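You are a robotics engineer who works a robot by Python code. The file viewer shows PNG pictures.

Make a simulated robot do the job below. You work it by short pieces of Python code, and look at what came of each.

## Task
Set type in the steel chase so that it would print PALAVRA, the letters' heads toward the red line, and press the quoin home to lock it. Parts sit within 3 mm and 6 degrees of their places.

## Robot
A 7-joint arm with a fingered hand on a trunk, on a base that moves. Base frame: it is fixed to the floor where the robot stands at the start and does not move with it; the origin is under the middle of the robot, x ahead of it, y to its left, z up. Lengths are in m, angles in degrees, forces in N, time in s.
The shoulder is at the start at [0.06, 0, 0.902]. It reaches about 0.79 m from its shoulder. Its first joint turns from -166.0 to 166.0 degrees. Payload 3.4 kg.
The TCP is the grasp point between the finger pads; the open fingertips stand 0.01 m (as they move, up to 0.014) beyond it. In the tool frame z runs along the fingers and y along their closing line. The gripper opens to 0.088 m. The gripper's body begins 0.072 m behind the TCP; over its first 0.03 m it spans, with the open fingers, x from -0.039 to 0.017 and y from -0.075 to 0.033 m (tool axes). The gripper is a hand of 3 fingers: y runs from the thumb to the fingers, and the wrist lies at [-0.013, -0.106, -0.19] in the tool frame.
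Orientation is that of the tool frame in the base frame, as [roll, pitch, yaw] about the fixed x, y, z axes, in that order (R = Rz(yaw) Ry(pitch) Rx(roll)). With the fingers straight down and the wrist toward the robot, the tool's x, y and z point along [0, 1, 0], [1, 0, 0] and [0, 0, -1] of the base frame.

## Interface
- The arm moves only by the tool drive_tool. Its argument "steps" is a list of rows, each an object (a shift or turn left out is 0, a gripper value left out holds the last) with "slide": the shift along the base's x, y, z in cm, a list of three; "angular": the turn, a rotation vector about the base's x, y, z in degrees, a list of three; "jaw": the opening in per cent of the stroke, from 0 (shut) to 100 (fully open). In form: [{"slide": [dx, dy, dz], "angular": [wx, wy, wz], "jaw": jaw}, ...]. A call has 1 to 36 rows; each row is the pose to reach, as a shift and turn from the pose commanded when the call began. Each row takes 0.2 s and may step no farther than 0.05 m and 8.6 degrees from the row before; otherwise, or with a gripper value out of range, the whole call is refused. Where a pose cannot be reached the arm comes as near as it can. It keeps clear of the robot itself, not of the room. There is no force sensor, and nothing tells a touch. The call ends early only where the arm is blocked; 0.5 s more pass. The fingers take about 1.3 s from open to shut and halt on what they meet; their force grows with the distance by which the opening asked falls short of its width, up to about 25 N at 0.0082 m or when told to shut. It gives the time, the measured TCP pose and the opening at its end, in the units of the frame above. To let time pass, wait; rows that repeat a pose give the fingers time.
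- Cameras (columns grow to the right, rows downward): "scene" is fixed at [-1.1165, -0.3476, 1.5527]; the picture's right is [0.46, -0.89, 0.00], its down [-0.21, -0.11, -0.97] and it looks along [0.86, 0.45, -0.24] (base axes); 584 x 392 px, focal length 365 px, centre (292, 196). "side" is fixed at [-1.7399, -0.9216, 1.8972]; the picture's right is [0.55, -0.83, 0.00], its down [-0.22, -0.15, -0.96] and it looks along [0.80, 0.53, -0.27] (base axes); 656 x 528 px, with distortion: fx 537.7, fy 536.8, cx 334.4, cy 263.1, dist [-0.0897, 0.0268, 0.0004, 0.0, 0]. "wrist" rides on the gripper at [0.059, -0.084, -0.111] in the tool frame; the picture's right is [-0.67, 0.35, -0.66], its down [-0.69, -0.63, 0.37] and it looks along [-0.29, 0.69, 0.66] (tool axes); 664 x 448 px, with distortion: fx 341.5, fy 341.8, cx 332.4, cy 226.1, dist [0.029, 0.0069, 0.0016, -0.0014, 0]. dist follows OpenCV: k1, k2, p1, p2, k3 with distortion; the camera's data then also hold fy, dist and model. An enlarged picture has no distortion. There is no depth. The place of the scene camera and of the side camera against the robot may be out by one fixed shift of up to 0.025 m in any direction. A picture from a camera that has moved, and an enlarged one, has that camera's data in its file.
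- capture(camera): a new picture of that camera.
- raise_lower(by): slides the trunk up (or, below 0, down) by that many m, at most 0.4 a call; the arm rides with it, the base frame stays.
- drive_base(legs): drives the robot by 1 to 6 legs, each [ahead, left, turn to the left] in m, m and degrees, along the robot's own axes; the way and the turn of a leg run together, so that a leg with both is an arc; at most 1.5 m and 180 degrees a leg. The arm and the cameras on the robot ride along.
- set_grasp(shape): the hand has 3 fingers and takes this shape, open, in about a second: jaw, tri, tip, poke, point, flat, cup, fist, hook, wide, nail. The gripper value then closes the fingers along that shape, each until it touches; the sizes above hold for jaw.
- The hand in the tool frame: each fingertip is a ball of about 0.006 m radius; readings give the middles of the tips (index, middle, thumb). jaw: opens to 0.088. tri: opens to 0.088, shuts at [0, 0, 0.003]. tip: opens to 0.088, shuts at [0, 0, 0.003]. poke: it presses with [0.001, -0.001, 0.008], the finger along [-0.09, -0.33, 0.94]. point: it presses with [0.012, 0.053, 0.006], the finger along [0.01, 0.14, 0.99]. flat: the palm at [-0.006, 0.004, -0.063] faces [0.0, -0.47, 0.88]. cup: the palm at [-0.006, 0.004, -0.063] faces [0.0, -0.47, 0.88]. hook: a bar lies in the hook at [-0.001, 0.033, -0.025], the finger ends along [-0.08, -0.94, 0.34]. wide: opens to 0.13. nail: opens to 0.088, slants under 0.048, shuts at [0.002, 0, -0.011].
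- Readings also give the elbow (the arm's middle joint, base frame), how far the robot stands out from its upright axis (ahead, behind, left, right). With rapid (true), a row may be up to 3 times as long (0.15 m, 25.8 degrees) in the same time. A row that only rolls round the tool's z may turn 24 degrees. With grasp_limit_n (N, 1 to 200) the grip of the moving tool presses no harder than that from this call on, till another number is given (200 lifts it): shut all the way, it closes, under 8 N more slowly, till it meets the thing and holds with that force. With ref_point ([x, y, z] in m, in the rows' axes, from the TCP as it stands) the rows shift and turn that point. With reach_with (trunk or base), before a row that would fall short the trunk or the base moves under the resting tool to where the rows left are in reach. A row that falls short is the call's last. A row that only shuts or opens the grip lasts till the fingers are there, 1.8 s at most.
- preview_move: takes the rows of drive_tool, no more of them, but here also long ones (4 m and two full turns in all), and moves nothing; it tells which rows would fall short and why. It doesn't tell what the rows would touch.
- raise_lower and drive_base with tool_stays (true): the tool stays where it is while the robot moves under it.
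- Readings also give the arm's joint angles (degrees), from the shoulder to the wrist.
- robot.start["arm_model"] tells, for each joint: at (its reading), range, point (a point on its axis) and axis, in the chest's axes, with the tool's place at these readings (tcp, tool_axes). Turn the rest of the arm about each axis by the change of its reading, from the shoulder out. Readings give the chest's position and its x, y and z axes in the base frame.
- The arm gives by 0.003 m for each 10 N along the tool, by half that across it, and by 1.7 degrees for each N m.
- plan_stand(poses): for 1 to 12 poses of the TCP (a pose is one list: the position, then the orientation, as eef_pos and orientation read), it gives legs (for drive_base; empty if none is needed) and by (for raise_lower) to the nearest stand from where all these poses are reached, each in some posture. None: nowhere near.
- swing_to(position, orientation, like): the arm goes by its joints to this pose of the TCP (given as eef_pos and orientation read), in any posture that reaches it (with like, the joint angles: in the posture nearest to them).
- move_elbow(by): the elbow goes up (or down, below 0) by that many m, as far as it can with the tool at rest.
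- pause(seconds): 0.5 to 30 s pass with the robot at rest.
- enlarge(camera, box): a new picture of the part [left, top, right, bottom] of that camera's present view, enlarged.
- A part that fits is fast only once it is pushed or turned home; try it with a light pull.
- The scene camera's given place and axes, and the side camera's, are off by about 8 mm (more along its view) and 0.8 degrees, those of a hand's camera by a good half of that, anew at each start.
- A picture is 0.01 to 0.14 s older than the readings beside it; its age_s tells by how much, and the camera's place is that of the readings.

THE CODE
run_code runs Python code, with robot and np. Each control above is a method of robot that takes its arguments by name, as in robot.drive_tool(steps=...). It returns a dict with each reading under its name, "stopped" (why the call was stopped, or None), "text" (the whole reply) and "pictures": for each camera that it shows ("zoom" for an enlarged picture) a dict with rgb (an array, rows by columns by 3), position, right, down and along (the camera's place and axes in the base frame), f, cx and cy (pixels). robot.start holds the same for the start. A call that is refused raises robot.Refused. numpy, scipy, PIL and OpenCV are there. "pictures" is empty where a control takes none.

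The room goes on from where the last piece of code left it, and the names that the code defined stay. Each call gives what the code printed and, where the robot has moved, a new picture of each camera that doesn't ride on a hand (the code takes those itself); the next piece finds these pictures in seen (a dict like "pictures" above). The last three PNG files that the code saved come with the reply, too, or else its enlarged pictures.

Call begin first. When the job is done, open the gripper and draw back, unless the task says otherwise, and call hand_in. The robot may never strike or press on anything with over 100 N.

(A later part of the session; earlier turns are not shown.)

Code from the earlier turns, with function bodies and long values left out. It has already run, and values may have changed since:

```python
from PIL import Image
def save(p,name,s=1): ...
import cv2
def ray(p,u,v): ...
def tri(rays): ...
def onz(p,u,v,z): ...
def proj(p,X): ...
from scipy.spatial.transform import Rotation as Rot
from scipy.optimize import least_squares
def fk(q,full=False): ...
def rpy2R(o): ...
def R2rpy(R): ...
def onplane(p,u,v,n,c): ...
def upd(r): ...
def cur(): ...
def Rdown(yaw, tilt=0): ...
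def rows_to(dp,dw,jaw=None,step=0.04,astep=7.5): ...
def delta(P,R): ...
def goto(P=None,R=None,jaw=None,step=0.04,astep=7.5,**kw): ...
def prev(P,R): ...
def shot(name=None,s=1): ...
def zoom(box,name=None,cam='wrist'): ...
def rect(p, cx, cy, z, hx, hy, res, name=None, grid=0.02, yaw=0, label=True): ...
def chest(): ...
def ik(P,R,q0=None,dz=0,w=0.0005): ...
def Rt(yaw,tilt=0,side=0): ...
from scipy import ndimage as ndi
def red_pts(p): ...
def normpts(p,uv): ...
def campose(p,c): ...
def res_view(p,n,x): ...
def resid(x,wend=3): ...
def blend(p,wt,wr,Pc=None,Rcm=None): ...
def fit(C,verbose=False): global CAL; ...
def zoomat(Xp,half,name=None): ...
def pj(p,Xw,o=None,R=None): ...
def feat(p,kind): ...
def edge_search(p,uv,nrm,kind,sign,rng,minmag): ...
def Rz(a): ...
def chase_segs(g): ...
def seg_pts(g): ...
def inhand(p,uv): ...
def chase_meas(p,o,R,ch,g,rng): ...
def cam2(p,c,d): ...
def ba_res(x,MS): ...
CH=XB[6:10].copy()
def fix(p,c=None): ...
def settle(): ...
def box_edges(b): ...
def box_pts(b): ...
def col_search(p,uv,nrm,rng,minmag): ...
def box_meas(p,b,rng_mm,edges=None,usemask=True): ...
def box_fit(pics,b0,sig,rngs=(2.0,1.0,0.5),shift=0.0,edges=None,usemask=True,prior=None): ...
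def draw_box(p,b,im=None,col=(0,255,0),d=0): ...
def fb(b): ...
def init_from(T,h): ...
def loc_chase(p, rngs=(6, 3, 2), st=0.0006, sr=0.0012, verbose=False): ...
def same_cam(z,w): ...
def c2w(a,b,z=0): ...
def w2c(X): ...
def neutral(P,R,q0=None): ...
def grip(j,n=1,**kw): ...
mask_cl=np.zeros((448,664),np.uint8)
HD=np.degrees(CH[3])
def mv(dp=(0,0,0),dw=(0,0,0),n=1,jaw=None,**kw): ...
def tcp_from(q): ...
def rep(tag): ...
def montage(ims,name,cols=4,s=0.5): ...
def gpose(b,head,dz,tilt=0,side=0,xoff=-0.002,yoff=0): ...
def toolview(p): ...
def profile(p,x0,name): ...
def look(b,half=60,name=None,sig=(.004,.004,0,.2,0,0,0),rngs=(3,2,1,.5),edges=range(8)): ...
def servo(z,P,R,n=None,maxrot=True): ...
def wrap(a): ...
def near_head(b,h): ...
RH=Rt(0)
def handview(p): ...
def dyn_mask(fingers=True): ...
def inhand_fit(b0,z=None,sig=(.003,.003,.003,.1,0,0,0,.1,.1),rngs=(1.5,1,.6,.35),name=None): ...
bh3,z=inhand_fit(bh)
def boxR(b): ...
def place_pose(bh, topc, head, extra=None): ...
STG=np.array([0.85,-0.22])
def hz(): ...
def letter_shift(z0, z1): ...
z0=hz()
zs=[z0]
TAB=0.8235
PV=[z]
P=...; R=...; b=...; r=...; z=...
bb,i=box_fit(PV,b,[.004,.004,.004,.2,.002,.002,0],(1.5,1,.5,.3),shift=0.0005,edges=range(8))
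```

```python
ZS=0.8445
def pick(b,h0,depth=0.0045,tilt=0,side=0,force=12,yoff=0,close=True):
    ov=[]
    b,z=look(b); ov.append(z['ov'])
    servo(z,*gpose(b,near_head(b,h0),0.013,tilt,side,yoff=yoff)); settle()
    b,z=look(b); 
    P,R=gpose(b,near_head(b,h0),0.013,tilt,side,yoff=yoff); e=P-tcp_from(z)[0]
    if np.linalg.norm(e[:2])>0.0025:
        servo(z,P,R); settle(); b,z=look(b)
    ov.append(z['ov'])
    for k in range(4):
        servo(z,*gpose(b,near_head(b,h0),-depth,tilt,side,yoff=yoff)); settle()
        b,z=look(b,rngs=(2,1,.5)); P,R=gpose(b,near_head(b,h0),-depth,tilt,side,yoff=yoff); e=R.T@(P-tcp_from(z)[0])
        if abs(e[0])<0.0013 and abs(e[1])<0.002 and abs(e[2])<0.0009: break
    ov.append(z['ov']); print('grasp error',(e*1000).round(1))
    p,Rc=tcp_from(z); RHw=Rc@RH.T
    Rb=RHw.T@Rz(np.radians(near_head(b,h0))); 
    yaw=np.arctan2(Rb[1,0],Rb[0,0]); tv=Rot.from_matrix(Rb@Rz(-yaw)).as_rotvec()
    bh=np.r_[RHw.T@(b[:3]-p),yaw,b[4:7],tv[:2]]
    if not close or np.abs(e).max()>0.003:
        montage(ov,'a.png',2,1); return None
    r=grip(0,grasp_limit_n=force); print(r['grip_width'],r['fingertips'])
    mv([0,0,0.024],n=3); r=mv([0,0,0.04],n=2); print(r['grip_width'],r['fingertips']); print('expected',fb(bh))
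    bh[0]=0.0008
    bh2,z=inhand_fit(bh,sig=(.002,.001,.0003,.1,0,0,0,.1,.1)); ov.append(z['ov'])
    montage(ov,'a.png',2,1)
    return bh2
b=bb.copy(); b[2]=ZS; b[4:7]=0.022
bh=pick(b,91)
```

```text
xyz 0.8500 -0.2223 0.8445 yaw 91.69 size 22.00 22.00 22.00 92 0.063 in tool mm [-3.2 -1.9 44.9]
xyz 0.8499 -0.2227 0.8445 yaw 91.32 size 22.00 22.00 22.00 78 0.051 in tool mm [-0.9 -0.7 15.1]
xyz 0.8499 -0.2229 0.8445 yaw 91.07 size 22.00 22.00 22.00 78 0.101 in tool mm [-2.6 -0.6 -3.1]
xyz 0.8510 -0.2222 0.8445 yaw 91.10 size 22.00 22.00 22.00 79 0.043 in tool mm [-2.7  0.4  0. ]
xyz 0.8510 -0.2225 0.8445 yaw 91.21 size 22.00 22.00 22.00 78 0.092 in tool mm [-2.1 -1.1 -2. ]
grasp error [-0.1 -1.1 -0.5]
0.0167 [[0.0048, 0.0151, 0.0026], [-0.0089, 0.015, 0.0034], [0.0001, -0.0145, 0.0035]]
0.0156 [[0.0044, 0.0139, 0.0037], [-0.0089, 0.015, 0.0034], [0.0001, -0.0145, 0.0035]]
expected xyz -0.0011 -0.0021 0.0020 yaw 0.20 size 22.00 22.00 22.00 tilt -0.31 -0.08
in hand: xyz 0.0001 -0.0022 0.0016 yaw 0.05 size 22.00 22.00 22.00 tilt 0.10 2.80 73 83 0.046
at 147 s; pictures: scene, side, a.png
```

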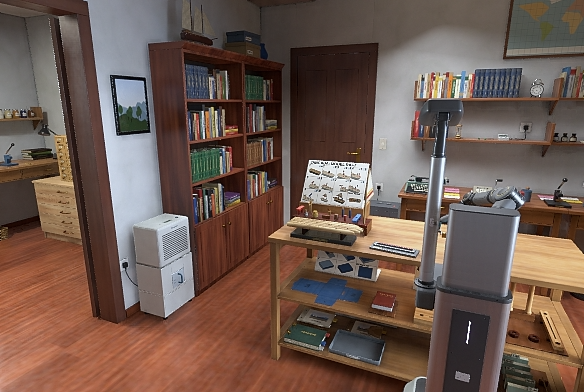

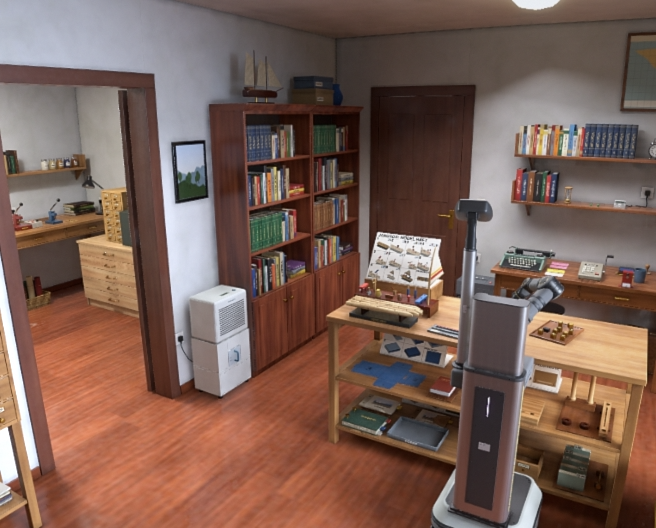

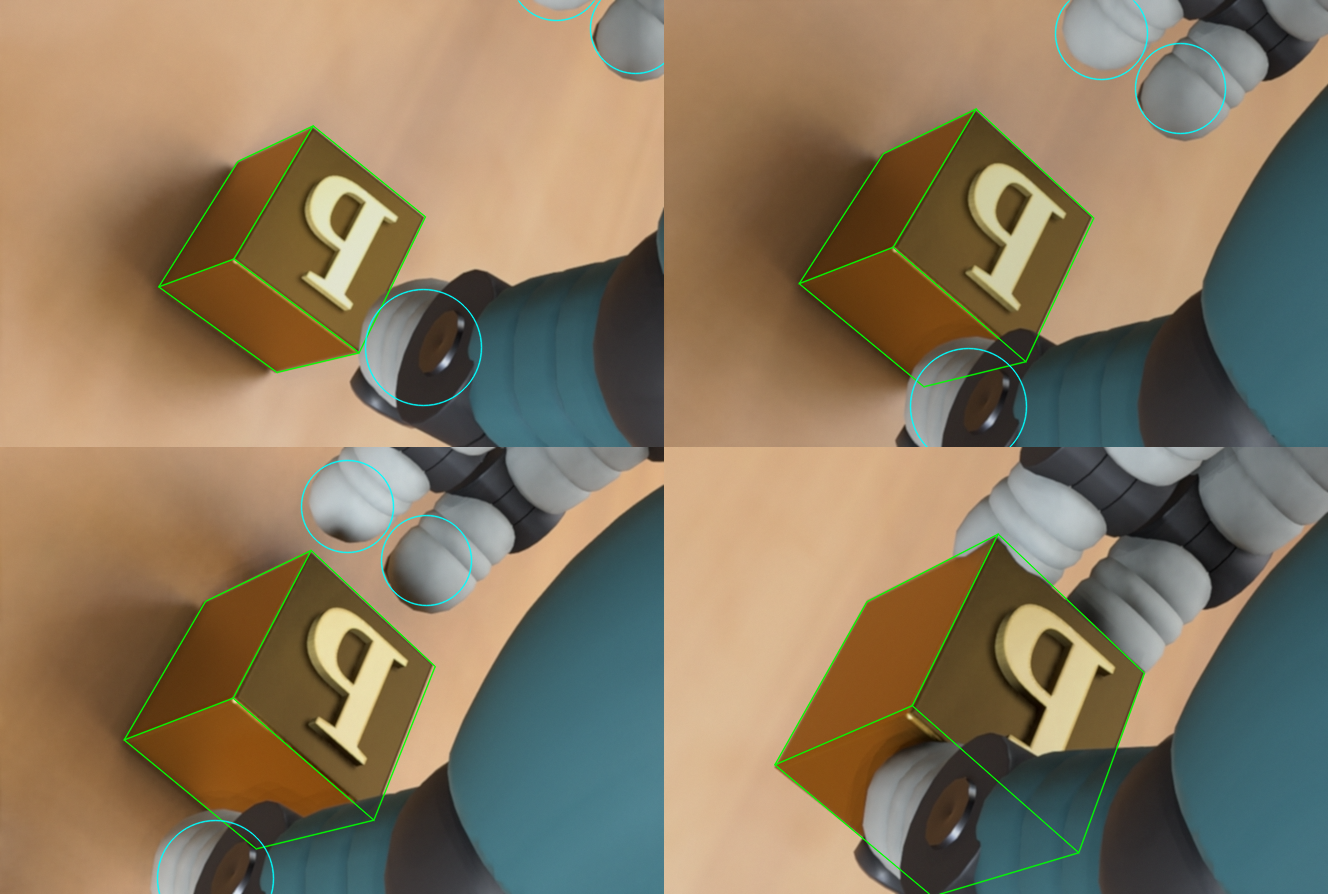

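```python
TS=np.linspace(0.04,0.96,32)
def occl(p):
    # pixels of the thumb/hand in this picture: inside the coarse mask and not brass or wood coloured
    if '_occ' not in p:
        h,w=p['rgb'].shape[:2]; uv=np.stack(np.meshgrid(np.arange(w),np.arange(h)),-1).reshape(-1,2).astype(float)
        m=inhand(p,uv).reshape(h,w)
        if p.get('brass',True):
            im=ndi.gaussian_filter(p['rgb'].astype(float),(1,1,0)); sat=(im[...,0]-im[...,2])/(im[...,0]+8)
            m=ndi.binary_dilation(m,iterations=6)&(sat<0.33)
            m=ndi.binary_opening(m,iterations=2); m=ndi.binary_fill_holes(ndi.binary_closing(np.pad(m,8,'edge'),iterations=4))[8:-8,8:-8]
            m=ndi.binary_dilation(m,iterations=5)
        p['_occ']=m
    return p['_occ']
def box_meas(p,b,rng_mm,edges=None,usemask=True):
    C,FN,E=box_edges(b); o=np.array(p['position']); W=box_pts(b); uv=pj(p,W); n=np.zeros_like(uv); ok=np.zeros(len(W),bool); m=len(TS)
    for e,(i,j,f1,f2) in enumerate(E):
        v=o-(C[i]+C[j])/2; v/=np.linalg.norm(v); c1,c2=FN[f1]@v,FN[f2]@v
        t=uv[e*m+m-1]-uv[e*m]; L=np.linalg.norm(t); t/=L; n[e*m:e*m+m]=[t[1],-t[0]]
        vis=max(c1,c2)>0.15 and not(0<min(c1,c2)<0.12)
        if edges is not None and e not in edges: vis=False
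        ok[e*m:e*m+m]=vis
    h,w=p['rgb'].shape[:2]
    ok&=(uv[:,0]>3)&(uv[:,0]<w-3)&(uv[:,1]>3)&(uv[:,1]<h-3)
    if usemask: ok&=~occl(p)[np.clip(uv[:,1],0,h-1).astype(int),np.clip(uv[:,0],0,w-1).astype(int)]
    sc=p['f']/((b[:3]-o)@p['along'])/1000; rng=max(1.5,rng_mm*sc)
    if '_fc' not in p: p['_fc']=[ndi.gaussian_filter(p['rgb'][...,k].astype(float),0.8) for k in range(3)]
    ts=np.arange(-rng-2,rng+2.01,0.5); Gm=0
    wgt=ok.reshape(12,m,1).astype(float); den=ndi.gaussian_filter1d(wgt,1.2,axis=1,mode='constant')+1e-6
    for F in p['_fc']:
        S=ndi.map_coordinates(F,[uv[:,1,None]+n[:,1,None]*ts,uv[:,0,None]+n[:,0,None]*ts],order=1,mode='nearest').reshape(12,m,-1)
        S=ndi.gaussian_filter1d(S*wgt,1.2,axis=1,mode='constant')/den
        Gm=Gm+(ndi.gaussian_filter1d(S,max(1.5,0.25*sc),axis=2,order=1,mode='nearest')*2)**2
    Gm=np.sqrt(Gm).reshape(12*m,-1); Gw=np.minimum(Gm,15+0.2*Gm)*np.exp(-0.5*(ts/rng)**2)
    pk=np.zeros_like(Gm,bool);pk[:,1:-1]=(Gm[:,1:-1]>=Gm[:,2:])&(Gm[:,1:-1]>=Gm[:,:-2])
    i=np.clip((Gw*pk).argmax(1),1,len(ts)-2);k=np.arange(len(i))
    a,b_,c=Gm[k,i-1],Gm[k,i],Gm[k,i+1]; dn=a-2*b_+c
    off=np.where(dn<0,0.5*(a-c)/np.where(dn<0,dn,-1),0)
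    return uv+n*(ts[i]+0.5*np.clip(off,-1,1))[:,None],n,ok&(b_>0.9)&pk[k,i],sc
def box_fit(pics,b0,sig,rngs=(2.0,1.0,0.5),shift=0.0,edges=None,usemask=True,prior=None):
    b0=np.array(b0,float); b=b0.copy(); sig=np.array(sig,float); fr=sig>0; d=np.zeros((len(pics),3)); bp=b0 if prior is None else np.array(prior,float)
    for rng in rngs:
        ps=[dict(p,position=p['position']+di) for p,di in zip(pics,d)]
        MS=[box_meas(p,b,rng,edges,usemask) for p in ps]
        for p,q in zip(pics,ps):
            for k in ('_fc','_occ'):
                if k in q: p[k]=q[k]
        WT=[np.repeat(np.sqrt(8/np.maximum(ok.reshape(12,-1).sum(1),8)),len(TS))[ok] for _,_,ok,_ in MS]
        def f(x):
            bb=b.copy();bb[fr]=x[:fr.sum()];W=box_pts(bb);out=[(bb[fr]-bp[fr])/sig[fr]]
            dd=x[fr.sum():].reshape(-1,3) if shift else d
            for p,(M,n,ok,sc),di,wt in zip(pics,MS,dd,WT):
                e=((pj(p,W[ok]-di)-M[ok])*n[ok]).sum(1)/sc/max(0.3*rng,0.15)
                out.append(wt*np.sign(e)*np.sqrt(np.log1p(e*e)))
            if shift: out.append(dd.ravel()/shift)
            return np.concatenate(out)
        s=least_squares(f,np.r_[b[fr],d.ravel()] if shift else b[fr],x_scale=1e-3)
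        b[fr]=s.x[:fr.sum()]
        if shift: d=s.x[fr.sum():].reshape(-1,3)
    W=box_pts(b); e=np.concatenate([((pj(p,W[ok]-di)-M[ok])*n[ok]).sum(1)/sc for p,(M,n,ok,sc),di in zip(pics,MS,d)])
    return b,dict(n=len(e),mad=round(float(np.median(np.abs(e))),3),d=d,MS=MS)
def inhand_fit(b0,z=None,sig=(.002,.001,.0003,.05,0,0,0,.05,.05),rngs=(1.5,1,.6,.4),name=None,brass=True,tries=6,edges=None,quiet=False):
    if z is None: z=hz()
    z['mask']=dyn_mask(False); hv=handview(z); hv['brass']=brass
    best=None; rs=np.random.RandomState(0)
    for k in range(tries):
        b1=np.array(b0,float)
        if k: b1[:2]+=rs.randn(2)*0.0007; b1[[3,7,8]]+=rs.randn(3)*0.025
        b,i=box_fit([hv],b1,sig,rngs,prior=b0,edges=edges)
        M,n,ok,sc=box_meas(hv,b,0.4,edges); e=((pj(hv,box_pts(b))-M)*n).sum(1)/sc
        score=np.sqrt((ok&(np.abs(e)<0.2)).reshape(12,-1).sum(1)).sum()
        if best is None or score>best[0]: best=(score,b,i)
    score,b,i=best
    im=draw_box(hv,b); M,n,ok,sc=i['MS'][0]
    for u in M[ok]: cv2.circle(im,(int(round(u[0])),int(round(u[1]))),1,(255,0,255),-1)
    z['ov']=im
    if not quiet: print('in hand:',fb(b),round(score,1),i['n'],i['mad'])
    if name: Image.fromarray(z['ov']).save(name)
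    return b,z
b0=np.array([0.0003,-0.0021,0.0020,0,.022,.022,.022,0,0])
bh,z=inhand_fit(b0); o1=z['ov']
b0[4:7]=[.0218,.0218,.022]
bh2,z=inhand_fit(b0,sig=(.002,.001,.0003,.05,.001,.001,.002,.05,.05)); o2=z['ov']
montage([o1,o2,z['rgb']],'a.png',2,1)
```

```text
in hand: xyz -0.0006 -0.0021 0.0017 yaw 1.11 size 22.00 22.00 22.00 tilt -0.13 0.39 34.1 191 0.061
in hand: xyz -0.0008 -0.0019 0.0020 yaw 1.19 size 21.78 21.71 22.44 tilt -0.52 -0.27 33.5 192 0.041
at 147 s; pictures: a.png
```

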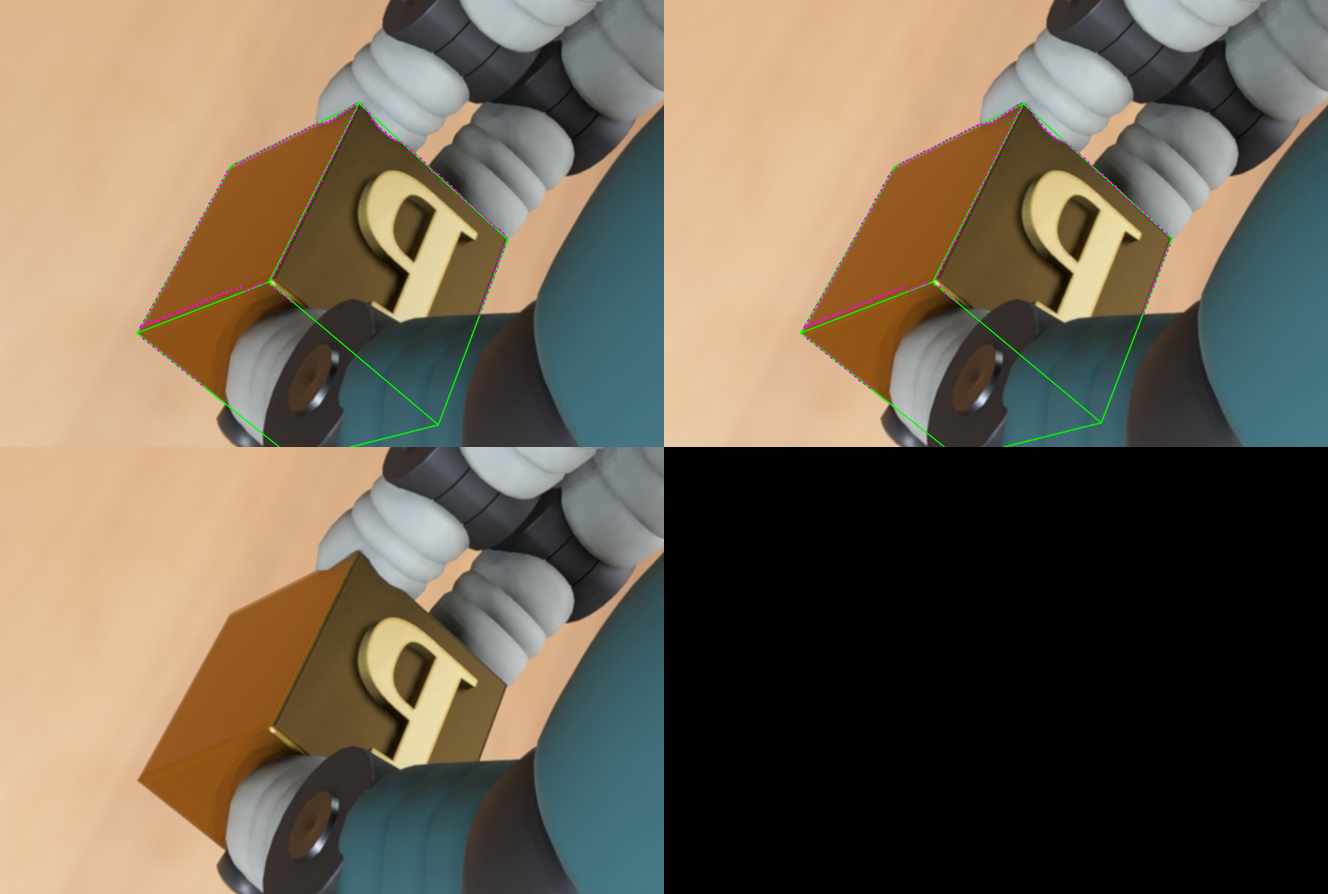

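```python
A0=-0.00027; SZ=np.array([.0218,.0218,.0222]); PLACED=[]
def sort_in_chase(bpos,a=A0): return np.r_[c2w(a,bpos,0.012),CH[3],.022,.022,.022]
def chase_shot(bh=None):
    w=fix(shot()); m=dyn_mask(True)|mask_cl
    bs=[(w,b) for b in PLACED]+([(handview(w),bh)] if bh is not None else [])
    for p,b in bs:
        uv=pj(p,box_edges(b)[0]); cv2.fillConvexPoly(m,cv2.convexHull(uv.astype(np.int32)),1)
    w['mask']=ndi.binary_dilation(m,iterations=4).astype(np.uint8)
    return loc_chase(w)
def state(bh,refit=True,brass=True,sig=(.002,.001,.0003,.05,0,0,0,.05,.05),edges=None,tag=''):
    z=hz()
    if refit: bh,z=inhand_fit(bh,z,sig=sig,rngs=(1,.6,.4),tries=2,brass=brass,edges=edges,quiet=True)
    w=chase_shot(bh); p,R=tcp_from(w); RHw=R@RH.T
    Rb=RHw@boxR(bh); top=p+RHw@bh[:3]; bot=top-Rb[:,2]*bh[6]
    rv=Rot.from_matrix(Rz(CH[3]).T@Rb).as_rotvec(degrees=True)
    s=dict(bh=bh,z=z,w=w,p=p,R=R,bot=w2c(bot)-[A0,0,0],top=w2c(top)-[A0,0,0],rv=rv,Rb=Rb,botw=bot)
    print(tag,'bottom a,b,z',(s['bot']*1000).round(2),'rot',rv.round(1),'| hand',(bh[:3]*1000).round(2),np.degrees(bh[[7,8,3]]).round(1),'| tcp',(w2c(p)*1000).round(1),'d',(w['d'][:3]*1000).round(1),w['nok'].sum())
    return s
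def to_bottom(s,a,b,z,rv=(0,0,0),n=None,gain=1.0,rot=True):
    tgt=c2w(A0+a,b,z); Rt_=Rz(CH[3])@Rot.from_rotvec(rv,degrees=True).as_matrix()
    dR=Rt_@s['Rb'].T if rot else np.eye(3)
    pn=tgt+dR@(s['p']-s['botw']); dp=(pn-s['p'])*gain; dw=Rot.from_matrix(dR).as_rotvec(degrees=True)
    n=n or int(max(1,np.ceil(np.linalg.norm(dp)/0.008),np.ceil(np.linalg.norm(dw)/4)))
    return mv(dp,dw,n)
def cmv(a=0,b=0,z=0,n=1,rv=(0,0,0),**kw): return mv(Rz(CH[3])@np.array([a,b,z])/1000,Rz(CH[3])@np.array(rv,float),n,**kw)
bh[4:7]=SZ; bh,z=inhand_fit(bh)
P,R=place_pose(bh,c2w(A0,-0.075,0.022+0.035),HD)
print(prev(P,R)); r=goto(P,R,step=0.03,astep=6); print(r['joint angles'],r['grip_width']); settle()
s=state(bh)
to_bottom(s,0,-0.075,0.012); settle(); s=state(s['bh'])
to_bottom(s,0,-0.075,0.004); settle(); s=state(s['bh'])
montage([s['z']['ov'],s['w']['rgb']],'a.png',2,1)
```

```text
in hand: xyz -0.0007 -0.0020 0.0018 yaw 1.26 size 21.80 21.80 22.20 tilt -0.32 0.03 34.0 191 0.039
every row is in reach
fingertips at the last pose, as now bent (base frame): [[0.71, -0.071, 0.895], [0.71, -0.085, 0.896], [0.681, -0.073, 0.896]]
[-36.7, 10.4, 19.0, 124.6, -58.8, 43.7, 107.6] 0.0156
 bottom a,b,z [  0.4  -77.34  34.86] rot [-0.6  0.3 -0.7] | hand [-1.02 -1.47  1.83] [-0.9  0.6  0.3] | tcp [  1.3 -75.6  55.2] d [-0.6 -0.1  0.1] 137
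 bottom a,b,z [ -0.97 -74.8   12.12] rot [ 0.2  1.4 -0.9] | hand [-0.6  -1.51  1.76] [-0.7  2.  -0.4] | tcp [ -0.1 -73.4  32.6] d [-0.4 -0.5  0.1] 134
 bottom a,b,z [ -0.13 -73.52   4.63] rot [0.1 0.4 0.1] | hand [-0.6  -1.5   1.79] [-0.8  2.3 -0.2] | tcp [  0.4 -72.   25.1] d [ 0.2 -0.2 -0.6] 131
at 156 s; pictures: scene, side, a.png
```

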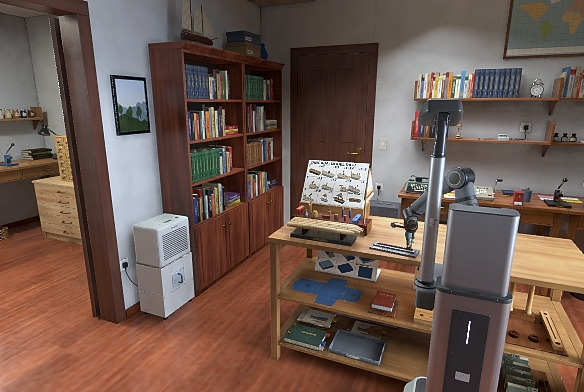

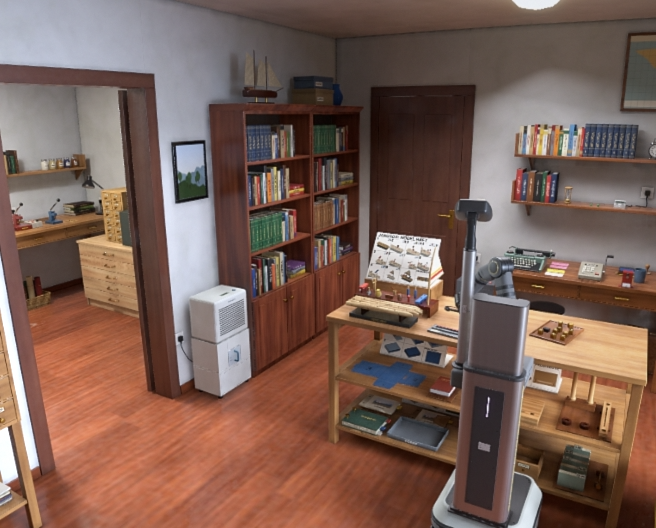

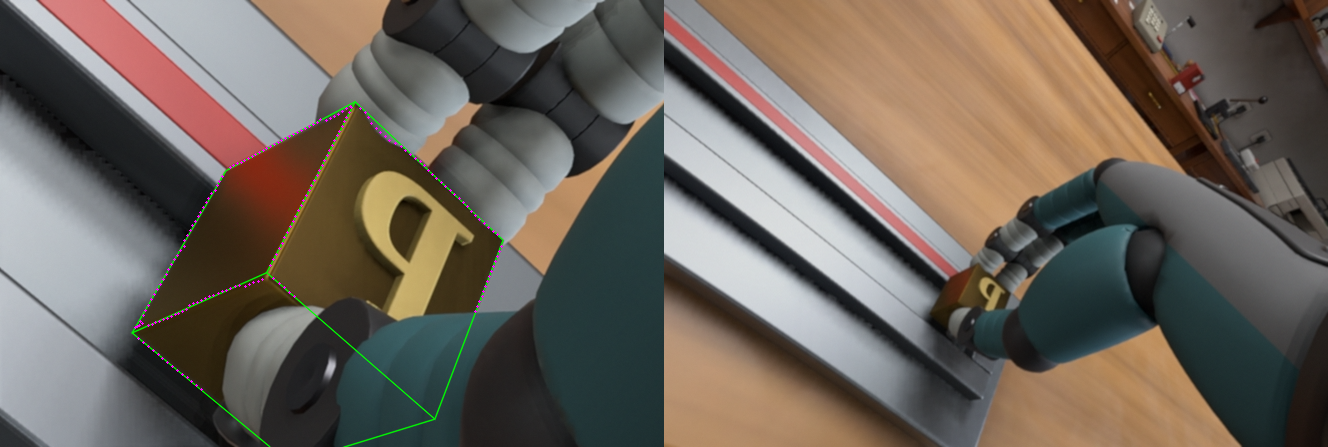

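```python
REF={}
def set_ref(bh,z,brass=True,edges=None):
    z['mask']=dyn_mask(False); hv=handview(z); hv['brass']=brass
    REF.update(bh=bh.copy(),z=z,occ=occl(hv),brass=brass,edges=edges)
def track(z,free=False):
    hv=handview(z); hv['_occ']=REF['occ']
    sig=(.002,.002,.0003,.008,0,0,0,.008,.008) if not free else (.002,.002,.002,.05,0,0,0,.05,.05)
    b,i=box_fit([hv],REF.get('last',REF['bh']),sig,(1.0,.6,.4),prior=REF['bh'],edges=REF['edges'])
    im=draw_box(hv,b); M,n,ok,sc=i['MS'][0]
    for u in M[ok]: cv2.circle(im,(int(round(u[0])),int(round(u[1]))),1,(255,0,255),-1)
    z['ov']=im; return b
def state(tag='',free=False):
    z=hz(); bh=track(z,free)
    w=chase_shot(bh); p,R=tcp_from(w); RHw=R@RH.T
    Rb=RHw@boxR(bh); top=p+RHw@bh[:3]; bot=top-Rb[:,2]*bh[6]
    rv=Rot.from_matrix(Rz(CH[3]).T@Rb).as_rotvec(degrees=True)
    s=dict(bh=bh,z=z,w=w,p=p,R=R,bot=w2c(bot)-[A0,0,0],top=w2c(top)-[A0,0,0],rv=rv,Rb=Rb,botw=bot)
    s['ls']=letter_shift(REF['z'],z) if REF['brass'] else None
    print(tag,'bot',(s['bot']*1000).round(2),'rot',rv.round(1),'| hand',(bh[:3]*1000).round(1),np.degrees(bh[[7,8,3]]).round(1),s['ls'],'| tcp',(w2c(p)*1000).round(1),'d',(w['d'][:3]*1000).round(1),w['nok'].sum())
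    return s
set_ref(bh,z)
s=state(); s2=state(free=True); o=[REF['z']['ov'],s['z']['ov'],s2['z']['ov']]
o4=REF['z']['rgb'].copy(); o4[REF['occ']]=o4[REF['occ']]//2+[100,0,0]
montage(o+[o4],'a.png',2,1)
```

```text
bot [  0.16 -73.49   4.64] rot [ 0.2 -1.3  0.8] | hand [-1.  -1.5  1.8] [-0.7  0.5  0.5] [-4.3  0.8] | tcp [  0.4 -72.   25.1] d [ 0.2 -0.2 -0.6] 131
 bot [  0.13 -73.49   4.62] rot [ 0.1 -1.2  0.6] | hand [-1.  -1.5  1.8] [-0.8  0.6  0.3] [-4.3  0.8] | tcp [  0.4 -72.   25.1] d [ 0.2 -0.2 -0.6] 131
at 156 s; pictures: a.png
```

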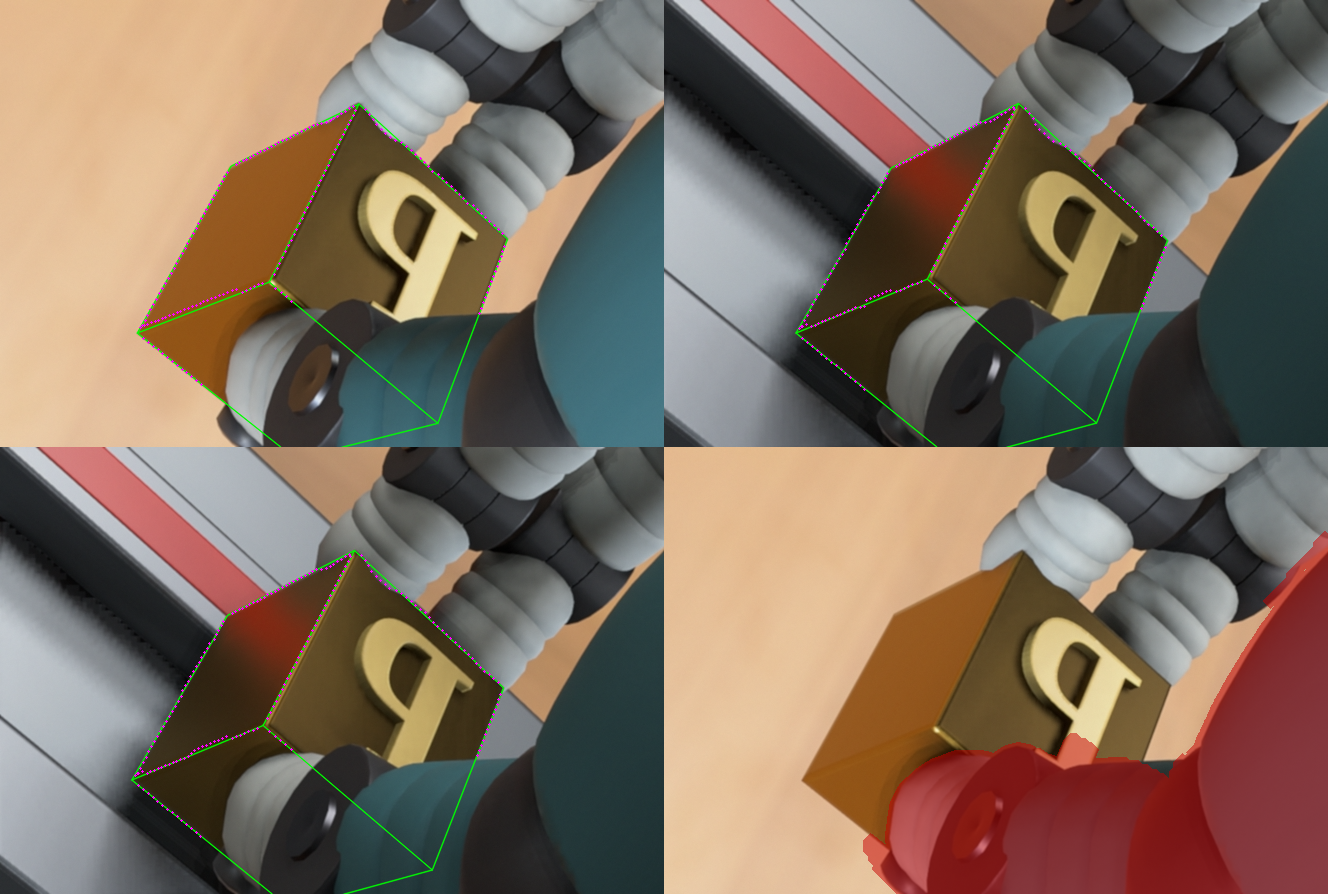

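```python
ov=[]
to_bottom(s,0,-0.074,0.0015); settle(); s=state('1.5'); ov.append(s['z']['ov'])
if abs(s['bot'][0])>0.0004:
    to_bottom(s,0,-0.074,0.0012,rot=False); settle(); s=state('1.2'); ov.append(s['z']['ov'])
to_bottom(s,0,-0.074,-0.0015,rot=False); settle(); s=state('-1.5',free=True); ov.append(s['z']['ov'])
montage(ov,'a.png',2,1)
```

```text
1.5 bot [  0.55 -75.1    2.74] rot [-0.3 -0.7  0.4] | hand [-1.  -1.4  2. ] [-1.   0.1  0.6] [-3.8 -0. ] | tcp [  1.  -73.5  23. ] d [-0.4 -0.5 -0.4] 128
1.2 bot [  0.4  -74.99   2.08] rot [-0.2 -0.7 -0.1] | hand [-0.6 -1.8  2.1] [-0.7 -0.1  0.2] [-0.3  1.9] | tcp [  0.5 -73.   22.2] d [-0.  -0.2 -0.8] 127
-1.5 bot [ -2.66 -72.77   2.92] rot [-0.3 -3.9 -3.3] | hand [-4.  -0.3  5.3] [-0.9 -3.2 -3. ] [-1.2  9. ] | tcp [ -0.3 -72.3  19.8] d [-0.1 -0.7 -0.5] 126
at 159 s; pictures: scene, side, a.png
```

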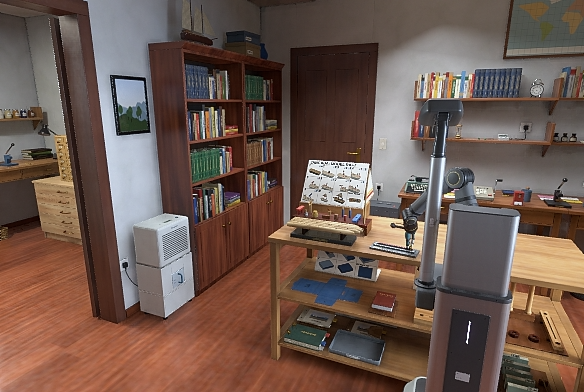

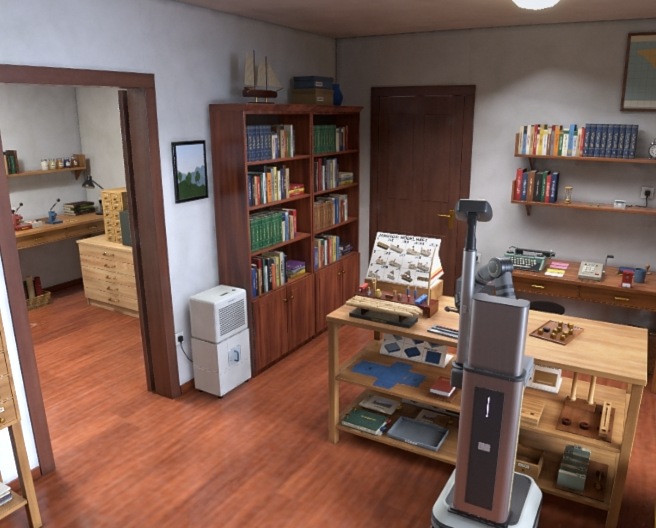

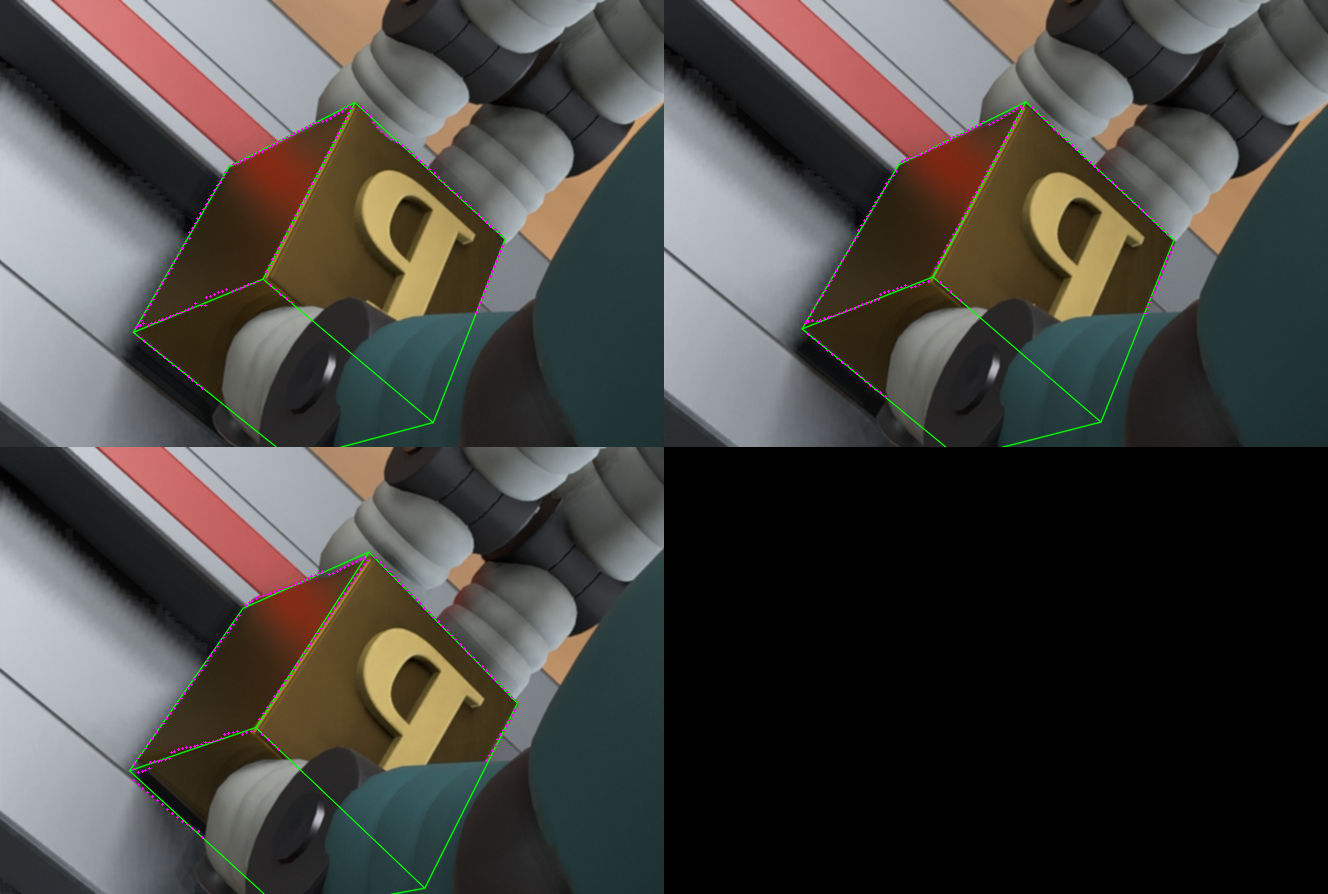

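```python
zc=zoom([255,265,325,325],'c.png')
cmv(z=10,n=2); settle(); s=state('up',free=True); o1=s['z']['ov']
P,R=cur()
goto(c2w(0.06,-0.13,0.06),Rt(-35),step=0.02,astep=5); settle()
zq=fix(zoomat([0.986,-0.406,0.835],38,'a.png')); za=fix(zoomat([0.9357,-0.387,0.835],38)); z=hz()
montage([zq['rgb'],za['rgb'],o1,z['rgb']],'a.png',2,1)
```

```text
up bot [ -0.06 -73.63   7.55] rot [-0.1 -1.6 -0.4] | hand [-1.1 -1.9  2.3] [-0.5 -1.1 -0.2] [0.3 4.9] | tcp [  0.2 -71.7  27.4] d [ 0.5 -0.7 -0.6] 133
at 163 s; pictures: scene, side, c.png, a.png
```

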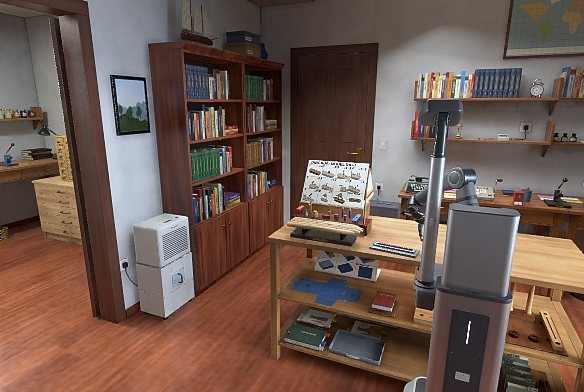

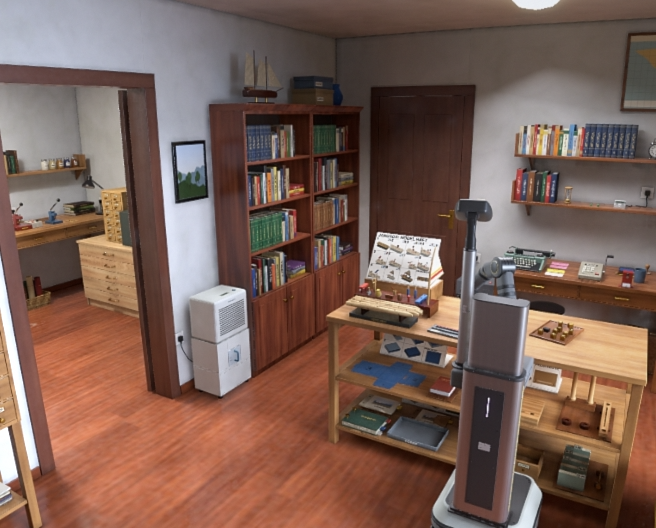

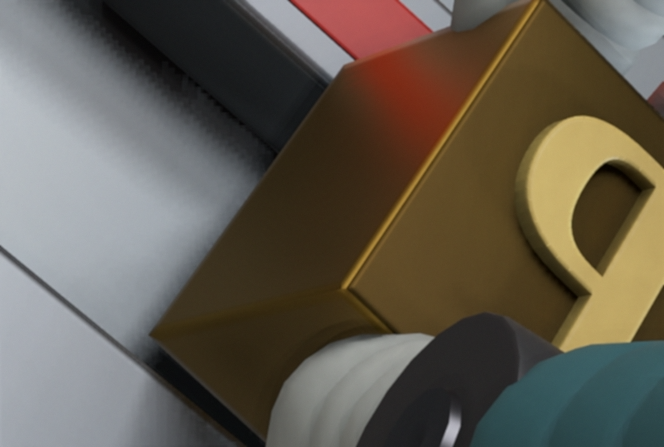

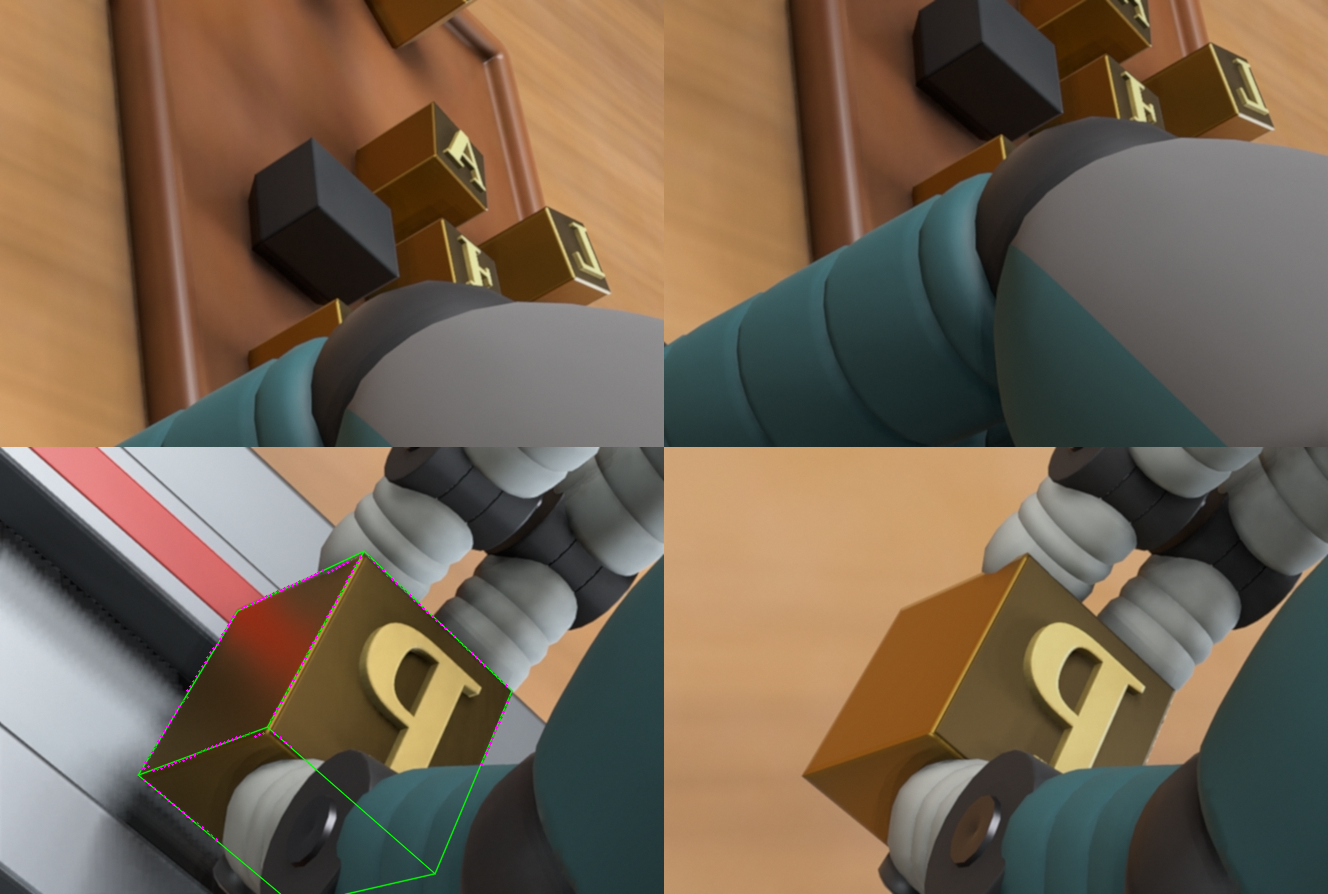

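```python
goto(c2w(0.10,-0.17,0.03),Rt(-20),step=0.02,astep=5); settle()
z1_=fix(zoomat([1.103,-0.46,0.838],37)); z2_=fix(zoomat([0.9357,-0.387,0.835],37)); z3_=shot()
montage([z1_['rgb'],z2_['rgb'],z3_['rgb']],'a.png',2,1)
save(z2_,'b.png',2)
```

```text
off by [ 0.0002 -0.001  -0.0037] [0.1283 0.0594 0.2999] time: 164.8
eef_pos: [0.7882, -0.1756, 0.8772]
orientation: [179.9, 0.1, 69.7]
grip_width: 0.0168
shape: jaw
fingertips: [[0.0053, 0.0139, 0.0027], [-0.0104, 0.0136, 0.0028], [-0.0001, -0.0166, 0.0032]]
joint angles: [-26.2, 15.2, 8.6, 122.6, -62.0, 38.2, 107.4]
elbow: [0.5075, -0.3017, 1.2758]
join
at 165 s; pictures: scene, side, a.png, b.png
```

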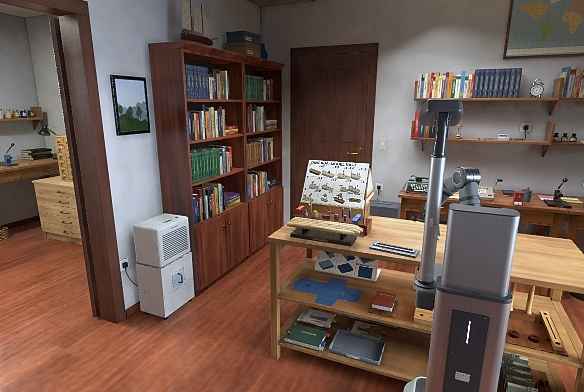

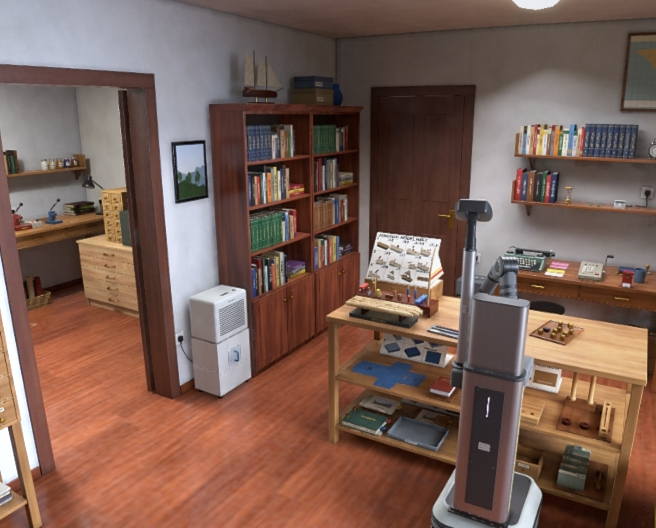

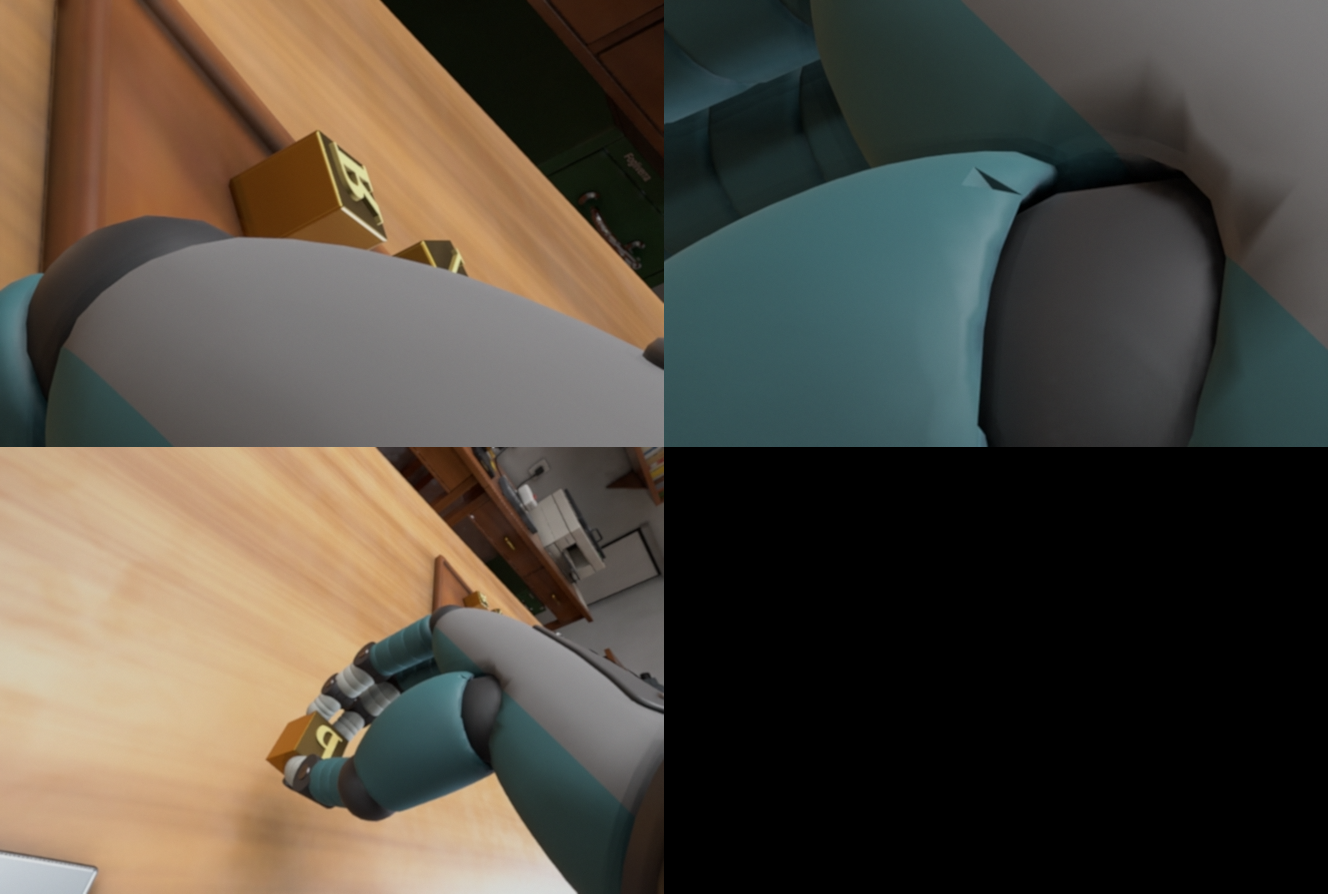

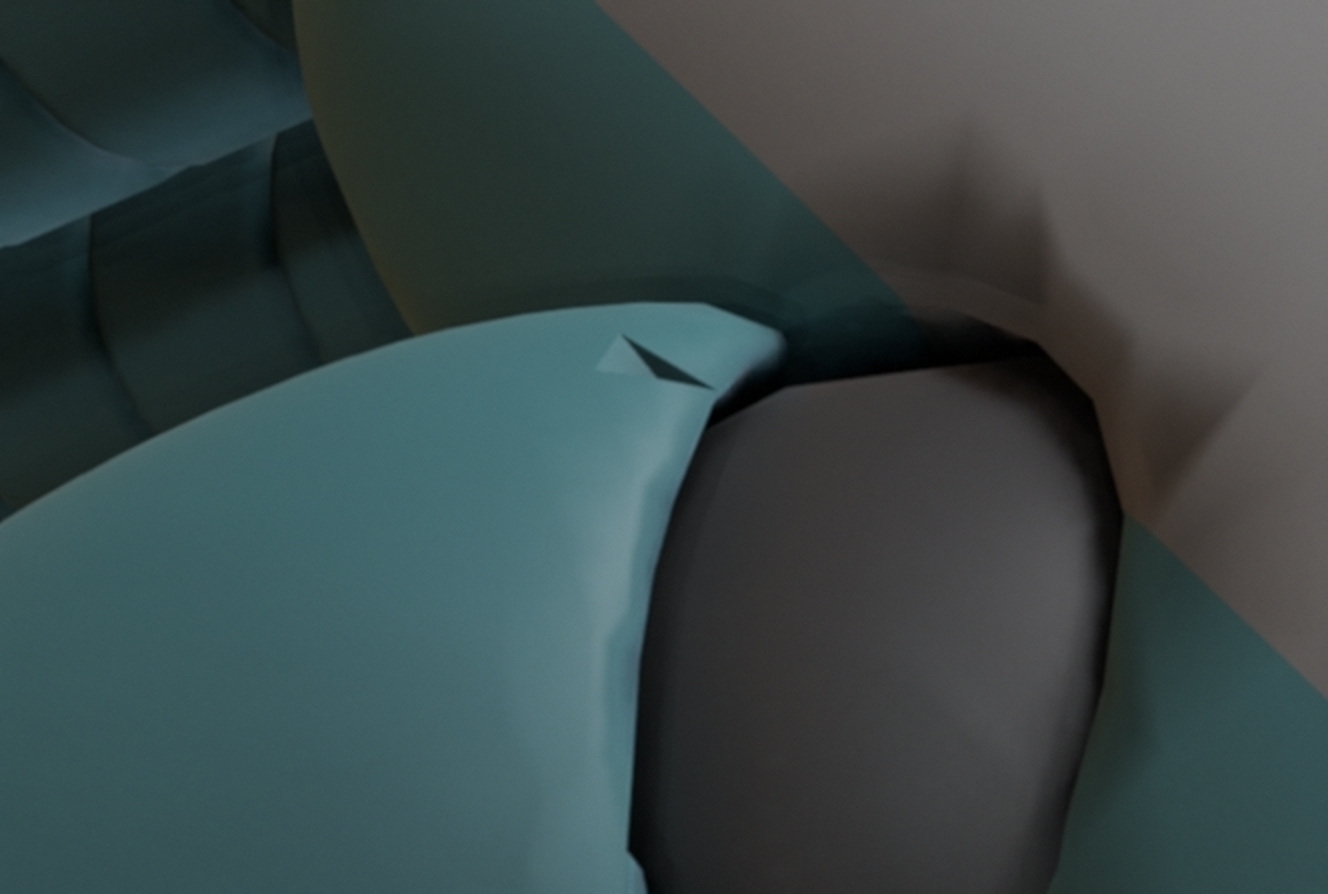

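```python
goto(c2w(0.10,-0.17,0.03),Rt(-75),step=0.02,astep=6); settle()
z1_=fix(zoomat([0.9857,-0.406,0.835],37)); z2_=fix(zoomat([0.9357,-0.387,0.835],37)); z3_=fix(zoomat([0.9167,-0.4554,0.835],37)); z4_=shot()
montage([z1_['rgb'],z2_['rgb'],z3_['rgb'],z4_['rgb']],'a.png',2,1)
im=np.clip((z2_['rgb']/255.)**0.6*255,0,255).astype(np.uint8); Image.fromarray(im).resize((1328,894),Image.LANCZOS).save('b.png')
```

```text
off by [-0.0004  0.0021  0.0037] [-0.1931 -0.0519 -0.1   ] time: 167.9
eef_pos: [0.7888, -0.1787, 0.8698]
orientation: [-179.8, 0.0, 15.1]
grip_width: 0.0174
shape: jaw
fingertips: [[0.0053, 0.0139, 0.0027], [-0.0093, 0.0142, 0.0024], [-0.0001, -0.0166, 0.0032]]
joint angles: [-31.2, 32.5, 6.2, 97.3, -37.9, 73.0, 134.7]
elbow: [0.5563, -0.2562, 1.2338]
join
at 168 s; pictures: scene, side, a.png, b.png
```

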